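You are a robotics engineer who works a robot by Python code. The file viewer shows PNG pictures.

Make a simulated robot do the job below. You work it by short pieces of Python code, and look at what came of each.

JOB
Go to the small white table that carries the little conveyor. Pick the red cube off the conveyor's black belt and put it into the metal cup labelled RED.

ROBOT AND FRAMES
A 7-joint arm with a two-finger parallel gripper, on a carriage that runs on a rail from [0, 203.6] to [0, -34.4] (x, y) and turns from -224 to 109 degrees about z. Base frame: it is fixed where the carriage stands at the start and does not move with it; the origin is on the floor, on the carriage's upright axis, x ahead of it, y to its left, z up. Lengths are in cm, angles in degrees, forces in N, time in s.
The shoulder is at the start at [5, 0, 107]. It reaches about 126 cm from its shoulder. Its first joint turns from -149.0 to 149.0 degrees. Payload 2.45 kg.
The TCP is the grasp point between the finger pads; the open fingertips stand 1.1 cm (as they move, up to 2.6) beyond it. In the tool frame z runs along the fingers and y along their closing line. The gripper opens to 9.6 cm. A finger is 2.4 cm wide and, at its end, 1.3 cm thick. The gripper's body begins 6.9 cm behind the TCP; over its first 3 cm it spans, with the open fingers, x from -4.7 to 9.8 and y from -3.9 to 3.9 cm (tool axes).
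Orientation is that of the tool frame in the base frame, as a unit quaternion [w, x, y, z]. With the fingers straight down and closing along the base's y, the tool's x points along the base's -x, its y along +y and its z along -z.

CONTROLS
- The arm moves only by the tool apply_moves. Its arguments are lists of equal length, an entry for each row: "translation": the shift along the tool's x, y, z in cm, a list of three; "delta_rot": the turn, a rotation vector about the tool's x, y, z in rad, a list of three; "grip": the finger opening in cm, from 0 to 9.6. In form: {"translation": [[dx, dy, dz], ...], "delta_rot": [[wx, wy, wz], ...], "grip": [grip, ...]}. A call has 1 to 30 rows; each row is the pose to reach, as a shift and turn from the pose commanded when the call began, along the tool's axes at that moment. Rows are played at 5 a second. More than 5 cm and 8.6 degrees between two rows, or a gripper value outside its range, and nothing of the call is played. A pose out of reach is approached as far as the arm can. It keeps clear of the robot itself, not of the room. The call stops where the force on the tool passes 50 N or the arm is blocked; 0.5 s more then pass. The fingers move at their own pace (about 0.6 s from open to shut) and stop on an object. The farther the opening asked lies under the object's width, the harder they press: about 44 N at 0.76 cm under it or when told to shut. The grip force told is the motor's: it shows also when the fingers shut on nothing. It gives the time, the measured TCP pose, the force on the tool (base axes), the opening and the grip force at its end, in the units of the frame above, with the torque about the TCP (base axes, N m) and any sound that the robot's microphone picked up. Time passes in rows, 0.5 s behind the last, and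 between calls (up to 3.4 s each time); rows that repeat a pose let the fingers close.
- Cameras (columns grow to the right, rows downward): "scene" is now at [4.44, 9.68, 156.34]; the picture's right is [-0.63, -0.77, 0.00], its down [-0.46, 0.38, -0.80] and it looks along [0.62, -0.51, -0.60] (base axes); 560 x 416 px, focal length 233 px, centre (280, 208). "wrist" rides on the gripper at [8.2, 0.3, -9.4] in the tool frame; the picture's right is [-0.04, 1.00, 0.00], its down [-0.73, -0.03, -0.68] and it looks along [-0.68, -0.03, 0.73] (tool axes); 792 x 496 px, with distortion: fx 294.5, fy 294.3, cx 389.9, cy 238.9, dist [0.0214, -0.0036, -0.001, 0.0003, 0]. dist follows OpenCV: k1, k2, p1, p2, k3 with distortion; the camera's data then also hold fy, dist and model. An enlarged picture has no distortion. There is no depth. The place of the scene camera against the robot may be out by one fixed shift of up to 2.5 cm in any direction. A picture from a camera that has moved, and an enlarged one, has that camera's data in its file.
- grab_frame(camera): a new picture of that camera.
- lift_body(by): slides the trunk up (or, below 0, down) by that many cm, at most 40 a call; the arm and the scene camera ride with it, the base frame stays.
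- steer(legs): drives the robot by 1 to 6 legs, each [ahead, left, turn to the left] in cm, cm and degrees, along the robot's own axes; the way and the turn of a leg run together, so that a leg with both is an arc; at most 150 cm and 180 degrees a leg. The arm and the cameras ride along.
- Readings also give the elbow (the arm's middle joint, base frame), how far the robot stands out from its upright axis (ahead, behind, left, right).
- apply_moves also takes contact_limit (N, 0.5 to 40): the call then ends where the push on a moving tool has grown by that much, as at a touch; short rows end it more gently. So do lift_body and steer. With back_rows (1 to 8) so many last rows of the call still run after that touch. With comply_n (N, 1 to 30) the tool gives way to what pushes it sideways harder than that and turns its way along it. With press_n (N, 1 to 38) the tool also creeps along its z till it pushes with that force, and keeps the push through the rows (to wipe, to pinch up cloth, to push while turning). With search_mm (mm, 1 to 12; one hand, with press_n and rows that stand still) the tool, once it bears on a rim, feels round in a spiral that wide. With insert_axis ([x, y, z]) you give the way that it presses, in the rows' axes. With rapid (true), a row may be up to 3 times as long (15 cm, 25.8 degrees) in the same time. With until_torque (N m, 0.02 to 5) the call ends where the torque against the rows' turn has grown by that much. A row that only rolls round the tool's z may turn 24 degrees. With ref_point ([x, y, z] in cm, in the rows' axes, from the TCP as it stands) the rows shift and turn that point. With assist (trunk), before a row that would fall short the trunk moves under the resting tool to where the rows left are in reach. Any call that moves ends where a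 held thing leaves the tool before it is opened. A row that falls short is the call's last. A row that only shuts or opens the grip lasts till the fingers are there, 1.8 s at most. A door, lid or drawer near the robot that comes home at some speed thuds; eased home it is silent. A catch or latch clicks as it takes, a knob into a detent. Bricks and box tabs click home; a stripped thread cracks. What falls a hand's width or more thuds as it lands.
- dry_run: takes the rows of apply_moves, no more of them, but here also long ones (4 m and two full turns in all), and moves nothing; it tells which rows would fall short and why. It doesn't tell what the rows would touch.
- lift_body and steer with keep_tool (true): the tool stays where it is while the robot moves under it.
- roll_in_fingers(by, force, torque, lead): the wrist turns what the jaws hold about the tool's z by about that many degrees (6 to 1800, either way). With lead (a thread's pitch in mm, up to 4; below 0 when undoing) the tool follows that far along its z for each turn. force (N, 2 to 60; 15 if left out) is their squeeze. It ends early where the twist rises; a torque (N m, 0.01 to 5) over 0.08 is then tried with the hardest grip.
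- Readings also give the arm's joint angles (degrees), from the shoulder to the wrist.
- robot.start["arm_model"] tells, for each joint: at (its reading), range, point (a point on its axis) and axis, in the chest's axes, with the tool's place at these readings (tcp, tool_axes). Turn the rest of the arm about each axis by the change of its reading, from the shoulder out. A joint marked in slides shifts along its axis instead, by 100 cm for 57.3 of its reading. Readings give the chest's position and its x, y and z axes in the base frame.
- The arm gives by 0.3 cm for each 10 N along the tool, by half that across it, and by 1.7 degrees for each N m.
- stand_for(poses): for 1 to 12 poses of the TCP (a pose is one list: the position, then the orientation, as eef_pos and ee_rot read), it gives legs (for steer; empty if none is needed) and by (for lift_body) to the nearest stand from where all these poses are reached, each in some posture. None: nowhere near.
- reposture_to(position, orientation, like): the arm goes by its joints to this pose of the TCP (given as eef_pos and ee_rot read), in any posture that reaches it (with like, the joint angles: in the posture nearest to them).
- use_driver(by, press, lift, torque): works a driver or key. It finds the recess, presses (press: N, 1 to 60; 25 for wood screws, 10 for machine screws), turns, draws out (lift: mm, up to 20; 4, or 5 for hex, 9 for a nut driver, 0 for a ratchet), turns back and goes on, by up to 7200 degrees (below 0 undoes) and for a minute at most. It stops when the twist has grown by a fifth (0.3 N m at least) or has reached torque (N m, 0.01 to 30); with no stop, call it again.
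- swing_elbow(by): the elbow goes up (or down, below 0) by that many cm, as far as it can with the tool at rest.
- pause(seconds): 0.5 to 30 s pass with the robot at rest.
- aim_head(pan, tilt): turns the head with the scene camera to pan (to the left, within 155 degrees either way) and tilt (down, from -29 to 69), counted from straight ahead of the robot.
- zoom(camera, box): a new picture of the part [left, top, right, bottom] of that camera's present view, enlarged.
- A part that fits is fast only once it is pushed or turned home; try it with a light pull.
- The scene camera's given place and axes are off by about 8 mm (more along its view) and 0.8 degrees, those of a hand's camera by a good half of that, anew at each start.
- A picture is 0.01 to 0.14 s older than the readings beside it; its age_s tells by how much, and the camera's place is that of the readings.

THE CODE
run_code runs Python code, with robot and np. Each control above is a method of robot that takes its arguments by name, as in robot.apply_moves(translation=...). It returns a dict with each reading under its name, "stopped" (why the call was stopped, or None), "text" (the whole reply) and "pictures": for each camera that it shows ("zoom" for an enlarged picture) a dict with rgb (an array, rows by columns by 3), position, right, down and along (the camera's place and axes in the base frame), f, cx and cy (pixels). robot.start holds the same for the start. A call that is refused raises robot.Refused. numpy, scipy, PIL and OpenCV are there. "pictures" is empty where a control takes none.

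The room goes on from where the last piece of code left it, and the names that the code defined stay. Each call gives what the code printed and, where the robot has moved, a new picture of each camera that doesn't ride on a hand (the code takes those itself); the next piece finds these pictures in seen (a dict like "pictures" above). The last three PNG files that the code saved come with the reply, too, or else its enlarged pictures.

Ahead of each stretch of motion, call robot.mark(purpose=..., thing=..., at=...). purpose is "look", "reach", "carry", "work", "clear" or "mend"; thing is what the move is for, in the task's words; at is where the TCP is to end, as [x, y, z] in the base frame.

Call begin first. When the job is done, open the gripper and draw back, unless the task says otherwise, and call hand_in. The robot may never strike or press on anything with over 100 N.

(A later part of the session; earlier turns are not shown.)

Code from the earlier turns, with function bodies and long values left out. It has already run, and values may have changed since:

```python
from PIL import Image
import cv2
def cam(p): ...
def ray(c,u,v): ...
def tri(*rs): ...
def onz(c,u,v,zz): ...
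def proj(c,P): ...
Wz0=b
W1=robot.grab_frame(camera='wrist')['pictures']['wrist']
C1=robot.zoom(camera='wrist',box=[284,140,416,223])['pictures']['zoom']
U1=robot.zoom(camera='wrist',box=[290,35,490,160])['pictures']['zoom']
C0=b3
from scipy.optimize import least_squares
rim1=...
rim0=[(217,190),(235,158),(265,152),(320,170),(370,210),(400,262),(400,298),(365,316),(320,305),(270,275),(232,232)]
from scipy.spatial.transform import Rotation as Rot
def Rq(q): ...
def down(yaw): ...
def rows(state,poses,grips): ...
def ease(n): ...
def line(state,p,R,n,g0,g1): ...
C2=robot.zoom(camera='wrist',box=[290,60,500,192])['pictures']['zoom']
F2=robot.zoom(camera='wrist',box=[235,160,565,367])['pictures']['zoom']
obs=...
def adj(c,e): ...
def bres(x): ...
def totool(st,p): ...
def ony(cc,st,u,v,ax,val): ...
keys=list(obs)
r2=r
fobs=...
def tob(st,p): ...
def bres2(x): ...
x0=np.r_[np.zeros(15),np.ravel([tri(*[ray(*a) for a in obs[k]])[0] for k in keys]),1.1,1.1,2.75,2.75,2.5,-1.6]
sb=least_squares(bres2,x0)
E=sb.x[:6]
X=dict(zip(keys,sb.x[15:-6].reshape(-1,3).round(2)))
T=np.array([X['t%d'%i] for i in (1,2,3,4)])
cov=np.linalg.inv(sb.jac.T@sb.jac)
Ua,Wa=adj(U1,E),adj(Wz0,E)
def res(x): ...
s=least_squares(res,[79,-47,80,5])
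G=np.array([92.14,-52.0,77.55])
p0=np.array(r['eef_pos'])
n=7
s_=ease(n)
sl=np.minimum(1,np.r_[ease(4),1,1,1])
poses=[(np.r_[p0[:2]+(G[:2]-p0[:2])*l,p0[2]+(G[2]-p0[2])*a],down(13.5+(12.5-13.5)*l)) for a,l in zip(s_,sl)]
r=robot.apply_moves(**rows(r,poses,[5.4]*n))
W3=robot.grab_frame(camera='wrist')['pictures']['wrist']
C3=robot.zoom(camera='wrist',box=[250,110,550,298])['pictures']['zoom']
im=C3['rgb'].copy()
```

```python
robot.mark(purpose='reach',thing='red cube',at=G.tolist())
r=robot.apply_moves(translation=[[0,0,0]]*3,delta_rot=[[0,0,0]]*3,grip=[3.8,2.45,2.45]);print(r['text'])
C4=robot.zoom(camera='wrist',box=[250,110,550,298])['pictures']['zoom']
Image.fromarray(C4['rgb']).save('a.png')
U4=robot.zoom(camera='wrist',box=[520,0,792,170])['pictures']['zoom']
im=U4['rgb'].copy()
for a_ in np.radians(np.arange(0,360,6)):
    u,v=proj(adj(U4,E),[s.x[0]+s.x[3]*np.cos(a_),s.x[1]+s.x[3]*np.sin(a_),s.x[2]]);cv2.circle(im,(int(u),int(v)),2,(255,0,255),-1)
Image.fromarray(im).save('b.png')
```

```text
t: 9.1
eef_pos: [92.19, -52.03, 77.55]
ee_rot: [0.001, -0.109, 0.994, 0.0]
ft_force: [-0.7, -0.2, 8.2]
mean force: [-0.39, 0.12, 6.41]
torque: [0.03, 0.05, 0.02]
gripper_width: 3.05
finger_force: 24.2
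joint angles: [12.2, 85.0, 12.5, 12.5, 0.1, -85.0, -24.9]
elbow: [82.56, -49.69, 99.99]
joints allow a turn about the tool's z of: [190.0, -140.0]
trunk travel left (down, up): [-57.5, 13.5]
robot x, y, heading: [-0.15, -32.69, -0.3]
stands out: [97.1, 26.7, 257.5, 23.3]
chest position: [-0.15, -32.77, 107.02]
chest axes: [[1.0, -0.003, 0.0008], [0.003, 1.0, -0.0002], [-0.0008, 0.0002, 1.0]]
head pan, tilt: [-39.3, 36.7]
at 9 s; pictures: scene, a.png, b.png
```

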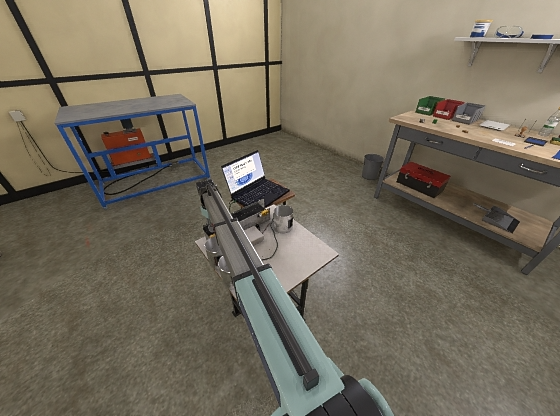

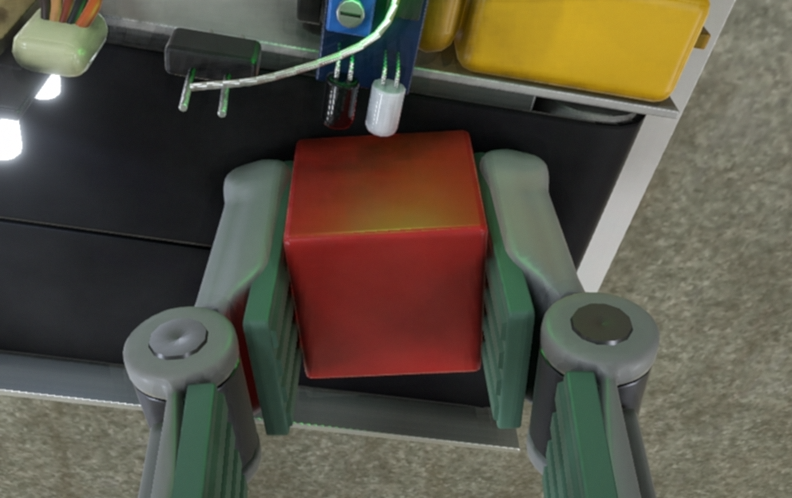

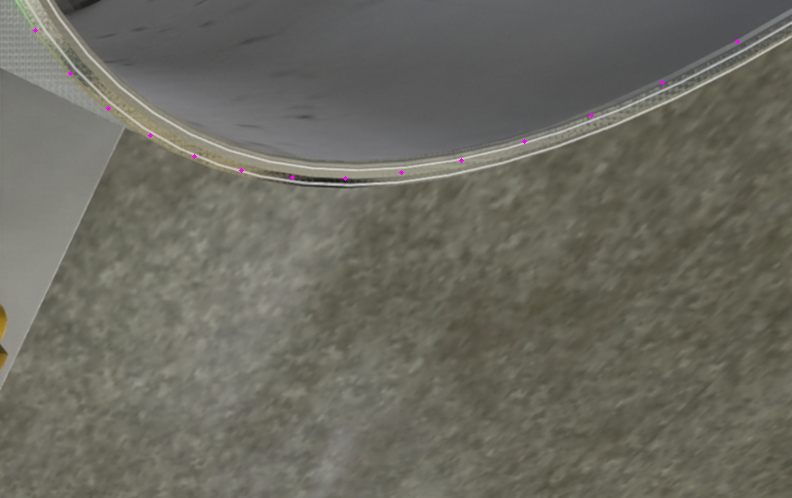

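```python
rim4=[(40,15),(80,65),(130,112),(200,148),(280,168),(360,173),(450,164),(560,133),(660,91),(780,27)]
U4a=adj(U4,E)
def res(x):
    out=[]
    for cc,pts,wt in((Ua,rim1,1),(Wa,rim0,.5),(U4a,rim4,1.5)):
        for u,v in pts:
            o,d=ray(cc,u,v);q=o+d*(x[2]-o[2])/d[2];out.append(wt*(np.hypot(q[0]-x[0],q[1]-x[1])-x[3]))
    return out
s=least_squares(res,[79,-47,78,5]);print(s.x.round(2),np.round(s.fun,2))
# inner bottom circle in U1
bot=[(272,215),(290,265),(340,307),(400,323),(460,307),(510,260),(530,205)]
def rb(x):
    return [np.hypot(*(onz(Ua,u,v,x[0])[:2]-s.x[:2]))-x[1] for u,v in bot]
sb_=least_squares(rb,[65,5],diff_step=1e-2);print('bottom z,r',sb_.x.round(2),np.round(sb_.fun,2))
print('table',tri(ray(Wa,79,33),ray(adj(W1,E),255,3)),tri(ray(Wa,22,65),ray(adj(W1,E),218,19)))
print(tri(ray(adj(C0,E),137,54),ray(adj(U1,E),44,416)))
```

```text
[ 80.   -47.34  77.1    5.15] [ 0.   -0.03 -0.02  0.09 -0.01 -0.06  0.05  0.08  0.04  0.05  0.05  0.04
 -0.02 -0.   -0.   -0.06 -0.1  -0.05  0.1   0.08 -0.1  -0.15 -0.12 -0.
 -0.01  0.   -0.02 -0.04 -0.03  0.    0.01  0.02  0.03]
bottom z,r [65.11  5.21] [-0.    0.13 -0.02 -0.01 -0.03 -0.01 -0.06]
table (array([ 69.66, -64.85,  65.19]), [0.01, 0.01]) (array([ 71.16, -70.5 ,  65.15]), [0.06, 0.06])
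(array([ 86.95, -62.45,  68.82]), [0.09, 0.09])
at 9 s; pictures: none, as the robot has not moved
```

```python
CUP=np.array([80.0,-47.34]);p0=np.array(r['eef_pos'])
hs=[0,0,0,0.03,0.15,0.36,0.60,0.81,0.95,1,1]
zs=[78.2,79.7,81.7,83.4,84.5,85.0,85.0,84.5,83.6,82.6,82.0]
poses=[(np.r_[p0[:2]+(CUP-p0[:2])*h,zz],down(12.5)) for h,zz in zip(hs,zs)]
m=rows(r,poses,[2.45]*len(hs));print(robot.dry_run(**m)['text'])
robot.mark(purpose='carry',thing='red cube to the metal cup labelled RED',at=[80.0,-47.34,71.6])
r=robot.apply_moves(**m);print(r['text'])
W5=robot.grab_frame(camera='wrist')['pictures']['wrist']
Image.fromarray(W5['rgb']).save('a.png')
U5=robot.zoom(camera='wrist',box=[170,0,620,282])['pictures']['zoom']
im=U5['rgb'].copy()
for a_ in np.radians(np.arange(0,360,6)):
    u,v=proj(adj(U5,E),[s.x[0]+s.x[3]*np.cos(a_),s.x[1]+s.x[3]*np.sin(a_),s.x[2]]);cv2.circle(im,(int(u),int(v)),2,(255,0,255),-1)
Image.fromarray(im).save('b.png')
```

```text
every row is in reach
t: 11.9
eef_pos: [80.0, -47.27, 81.9]
ee_rot: [0.0, -0.109, 0.994, 0.0]
ft_force: [0.2, -0.8, 0.4]
torque: [0.02, 0.0, -0.02]
gripper_width: 3.05
finger_force: 24.2
joint angles: [10.8, 87.3, 8.8, 8.8, 0.0, -87.3, -23.4]
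elbow: [70.35, -45.42, 103.83]
joints allow a turn about the tool's z of: [190.0, -150.0]
trunk travel left (down, up): [-57.5, 13.5]
robot x, y, heading: [-0.15, -32.69, -0.3]
stands out: [85.1, 26.7, 257.5, 22.6]
chest position: [-0.2, -32.86, 106.94]
chest axes: [[1.0, -0.003, 0.0], [0.003, 1.0, 0.0], [0.0, 0.0, 1.0]]
head pan, tilt: [-39.3, 36.7]
at 12 s; pictures: scene, a.png, b.png
```

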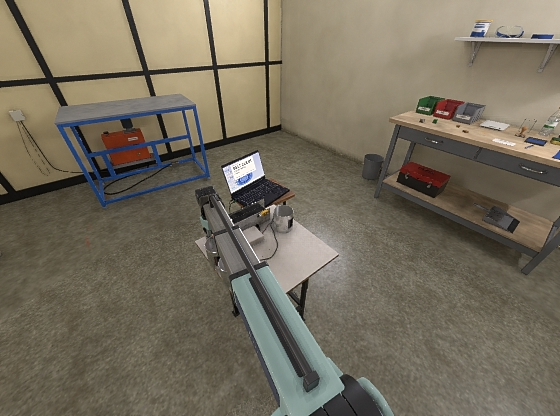

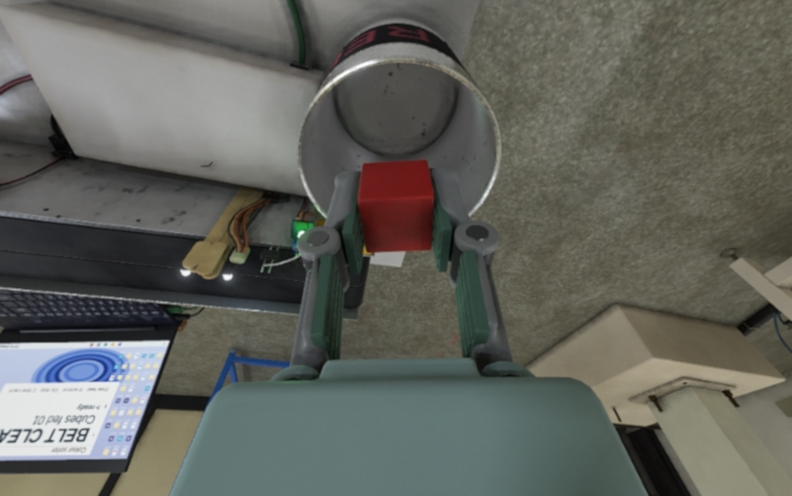

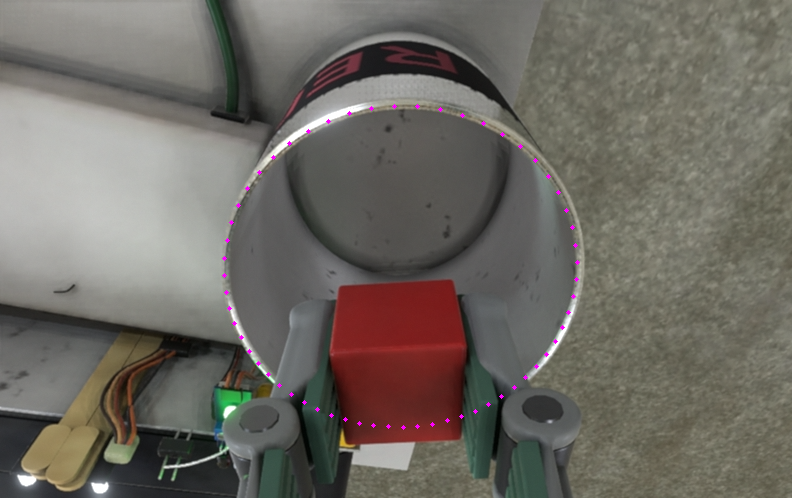

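```python
r5=r
print(ony(adj(W5,E),r,291,362,0,1.3),ony(adj(W5,E),r,512,360,0,1.3),ony(adj(W5,E),r,400,360,0,2.5),ony(adj(W5,E),r,400,378,2,-6.9))
m=line(r,[80.0,-47.36,71.5],down(12.5),8,2.45,2.45)
robot.mark(purpose='carry',thing='red cube into the metal cup labelled RED',at=[80.0,-47.36,71.5])
r=robot.apply_moves(**m,contact_limit=5);print(r['text'])
W6=robot.grab_frame(camera='wrist')['pictures']['wrist']
Image.fromarray(W6['rgb']).save('a.png')
Image.fromarray(robot.zoom(camera='scene',box=[180,200,280,290])['pictures']['zoom']['rgb']).save('b.png')
```

```text
[ 1.3  -2.7  -5.96] [ 1.3   2.43 -6.01] [ 2.5  -0.11 -6.53] [ 2.59 -0.12 -6.9 ]
t: 16.5
eef_pos: [80.0, -47.41, 71.43]
ee_rot: [0.0, -0.109, 0.994, 0.0]
ft_force: [-0.6, 0.5, -0.7]
torque: [0.01, 0.01, 0.01]
gripper_width: 3.05
finger_force: 24.1
joint angles: [10.8, 79.7, 9.1, 9.1, 0.0, -79.6, -23.5]
elbow: [70.47, -45.79, 94.45]
joints allow a turn about the tool's z of: [190.0, -150.0]
trunk travel left (down, up): [-57.5, 13.5]
robot x, y, heading: [-0.15, -32.69, -0.3]
stands out: [85.0, 26.7, 257.5, 22.6]
chest position: [-0.2, -32.86, 106.94]
chest axes: [[1.0, -0.003, 0.0], [0.003, 1.0, 0.0], [0.0, 0.0, 1.0]]
head pan, tilt: [-39.3, 36.7]
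at 17 s; pictures: scene, a.png, b.png
```

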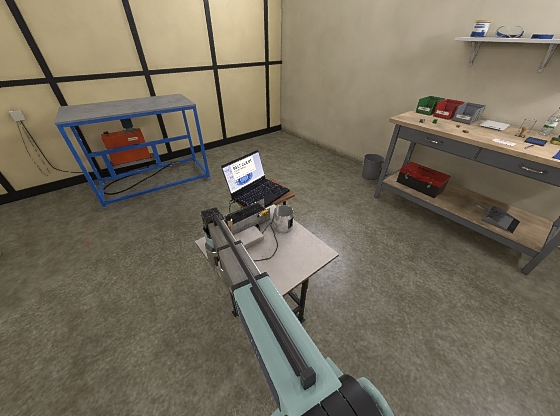

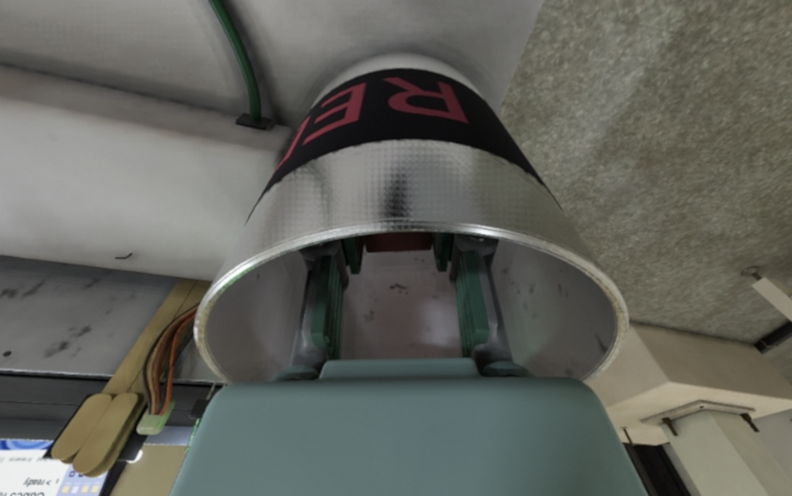

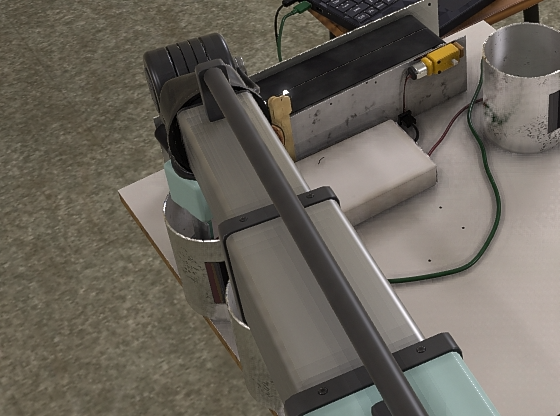

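```python
p0=np.array(r['eef_pos'])
zs=[71.43,71.43,71.43]+list(71.43+(95-71.43)*ease(10))
gs=[4.2]*3+[4.2 if zz<86 else min(9.6,4.2+(zz-84)*0.55) for zz in zs[3:]]
print(np.round(zs,1),np.round(gs,1))
poses=[(np.r_[p0[:2],zz],Rq(r['ee_rot'])) for zz in zs]
robot.mark(purpose='clear',thing='red cube in the metal cup labelled RED',at=[80.0,-47.4,95.0])
r=robot.apply_moves(**rows(r,poses,gs));print(r['text'])
W7=robot.grab_frame(camera='wrist')['pictures']['wrist']
Image.fromarray(W7['rgb']).save('a.png')
U7=robot.zoom(camera='wrist',box=[270,10,510,160])['pictures']['zoom']
im=U7['rgb'].copy()
for a_ in np.radians(np.arange(0,360,10)):
    u,v=proj(adj(U7,E),[s.x[0]+s.x[3]*np.cos(a_),s.x[1]+s.x[3]*np.sin(a_),s.x[2]]);cv2.circle(im,(int(u),int(v)),2,(255,0,255),-1)
Image.fromarray(im).save('b.png')
Image.fromarray(robot.zoom(camera='scene',box=[180,140,350,290])['pictures']['zoom']['rgb']).save('c.png')
```

```text
[71.4 71.4 71.4 72.1 73.9 76.5 79.7 83.2 86.7 89.9 92.5 94.3 95. ] [4.2 4.2 4.2 4.2 4.2 4.2 4.2 4.2 5.7 7.4 8.9 9.6 9.6]
t: 20.0
eef_pos: [80.17, -47.47, 94.95]
ee_rot: [0.001, -0.109, 0.994, 0.0]
ft_force: [-0.8, 0.7, -0.1]
torque: [-0.01, 0.0, 0.01]
gripper_width: 9.55
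finger_force: 0.0
joint angles: [10.8, 97.2, 8.9, 8.9, 0.0, -97.1, -23.5]
elbow: [70.09, -45.54, 115.6]
joints allow a turn about the tool's z of: [190.0, -150.0]
trunk travel left (down, up): [-57.5, 13.5]
robot x, y, heading: [-0.15, -32.69, -0.3]
stands out: [85.1, 26.7, 257.5, 22.6]
chest position: [-0.2, -32.86, 106.94]
chest axes: [[1.0, -0.003, 0.0], [0.003, 1.0, 0.0], [0.0, 0.0, 1.0]]
head pan, tilt: [-39.3, 36.7]
at 20 s; pictures: scene, a.png, b.png, c.png
```

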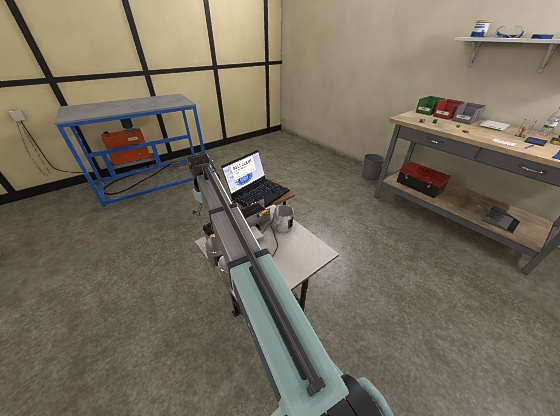

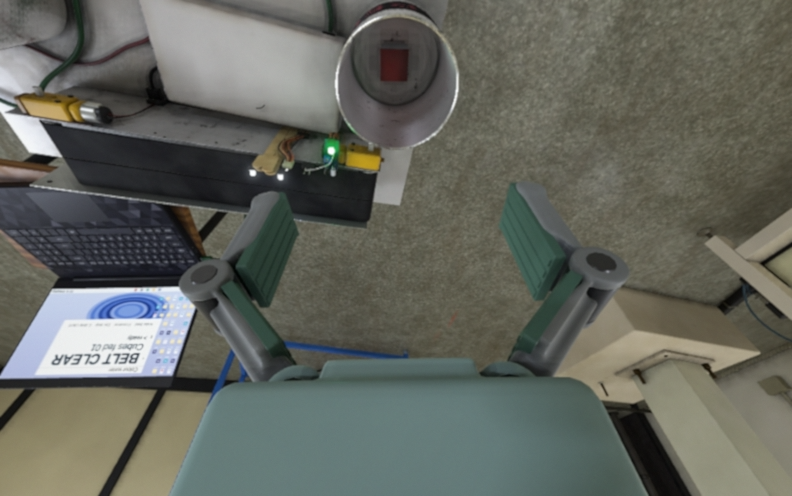

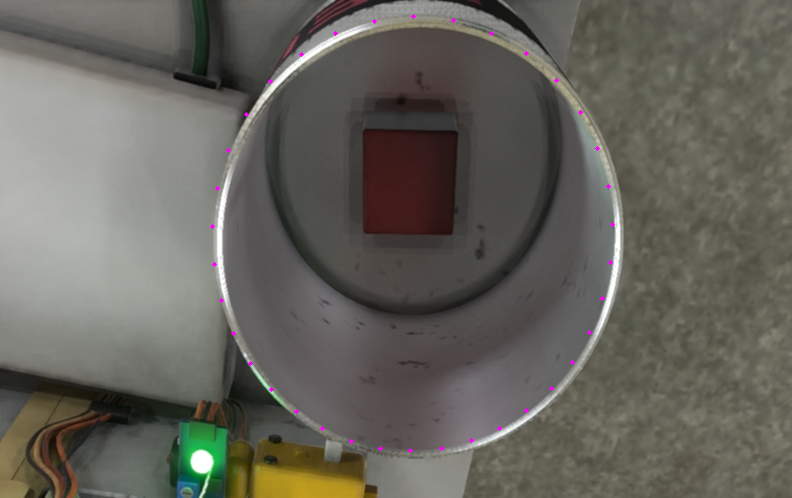

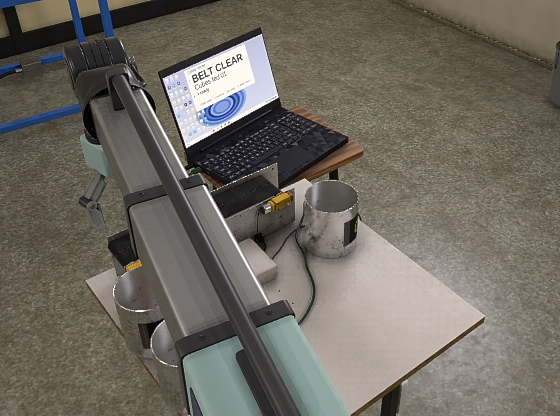

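Request:
hand_in()

```text
Handed in.
```

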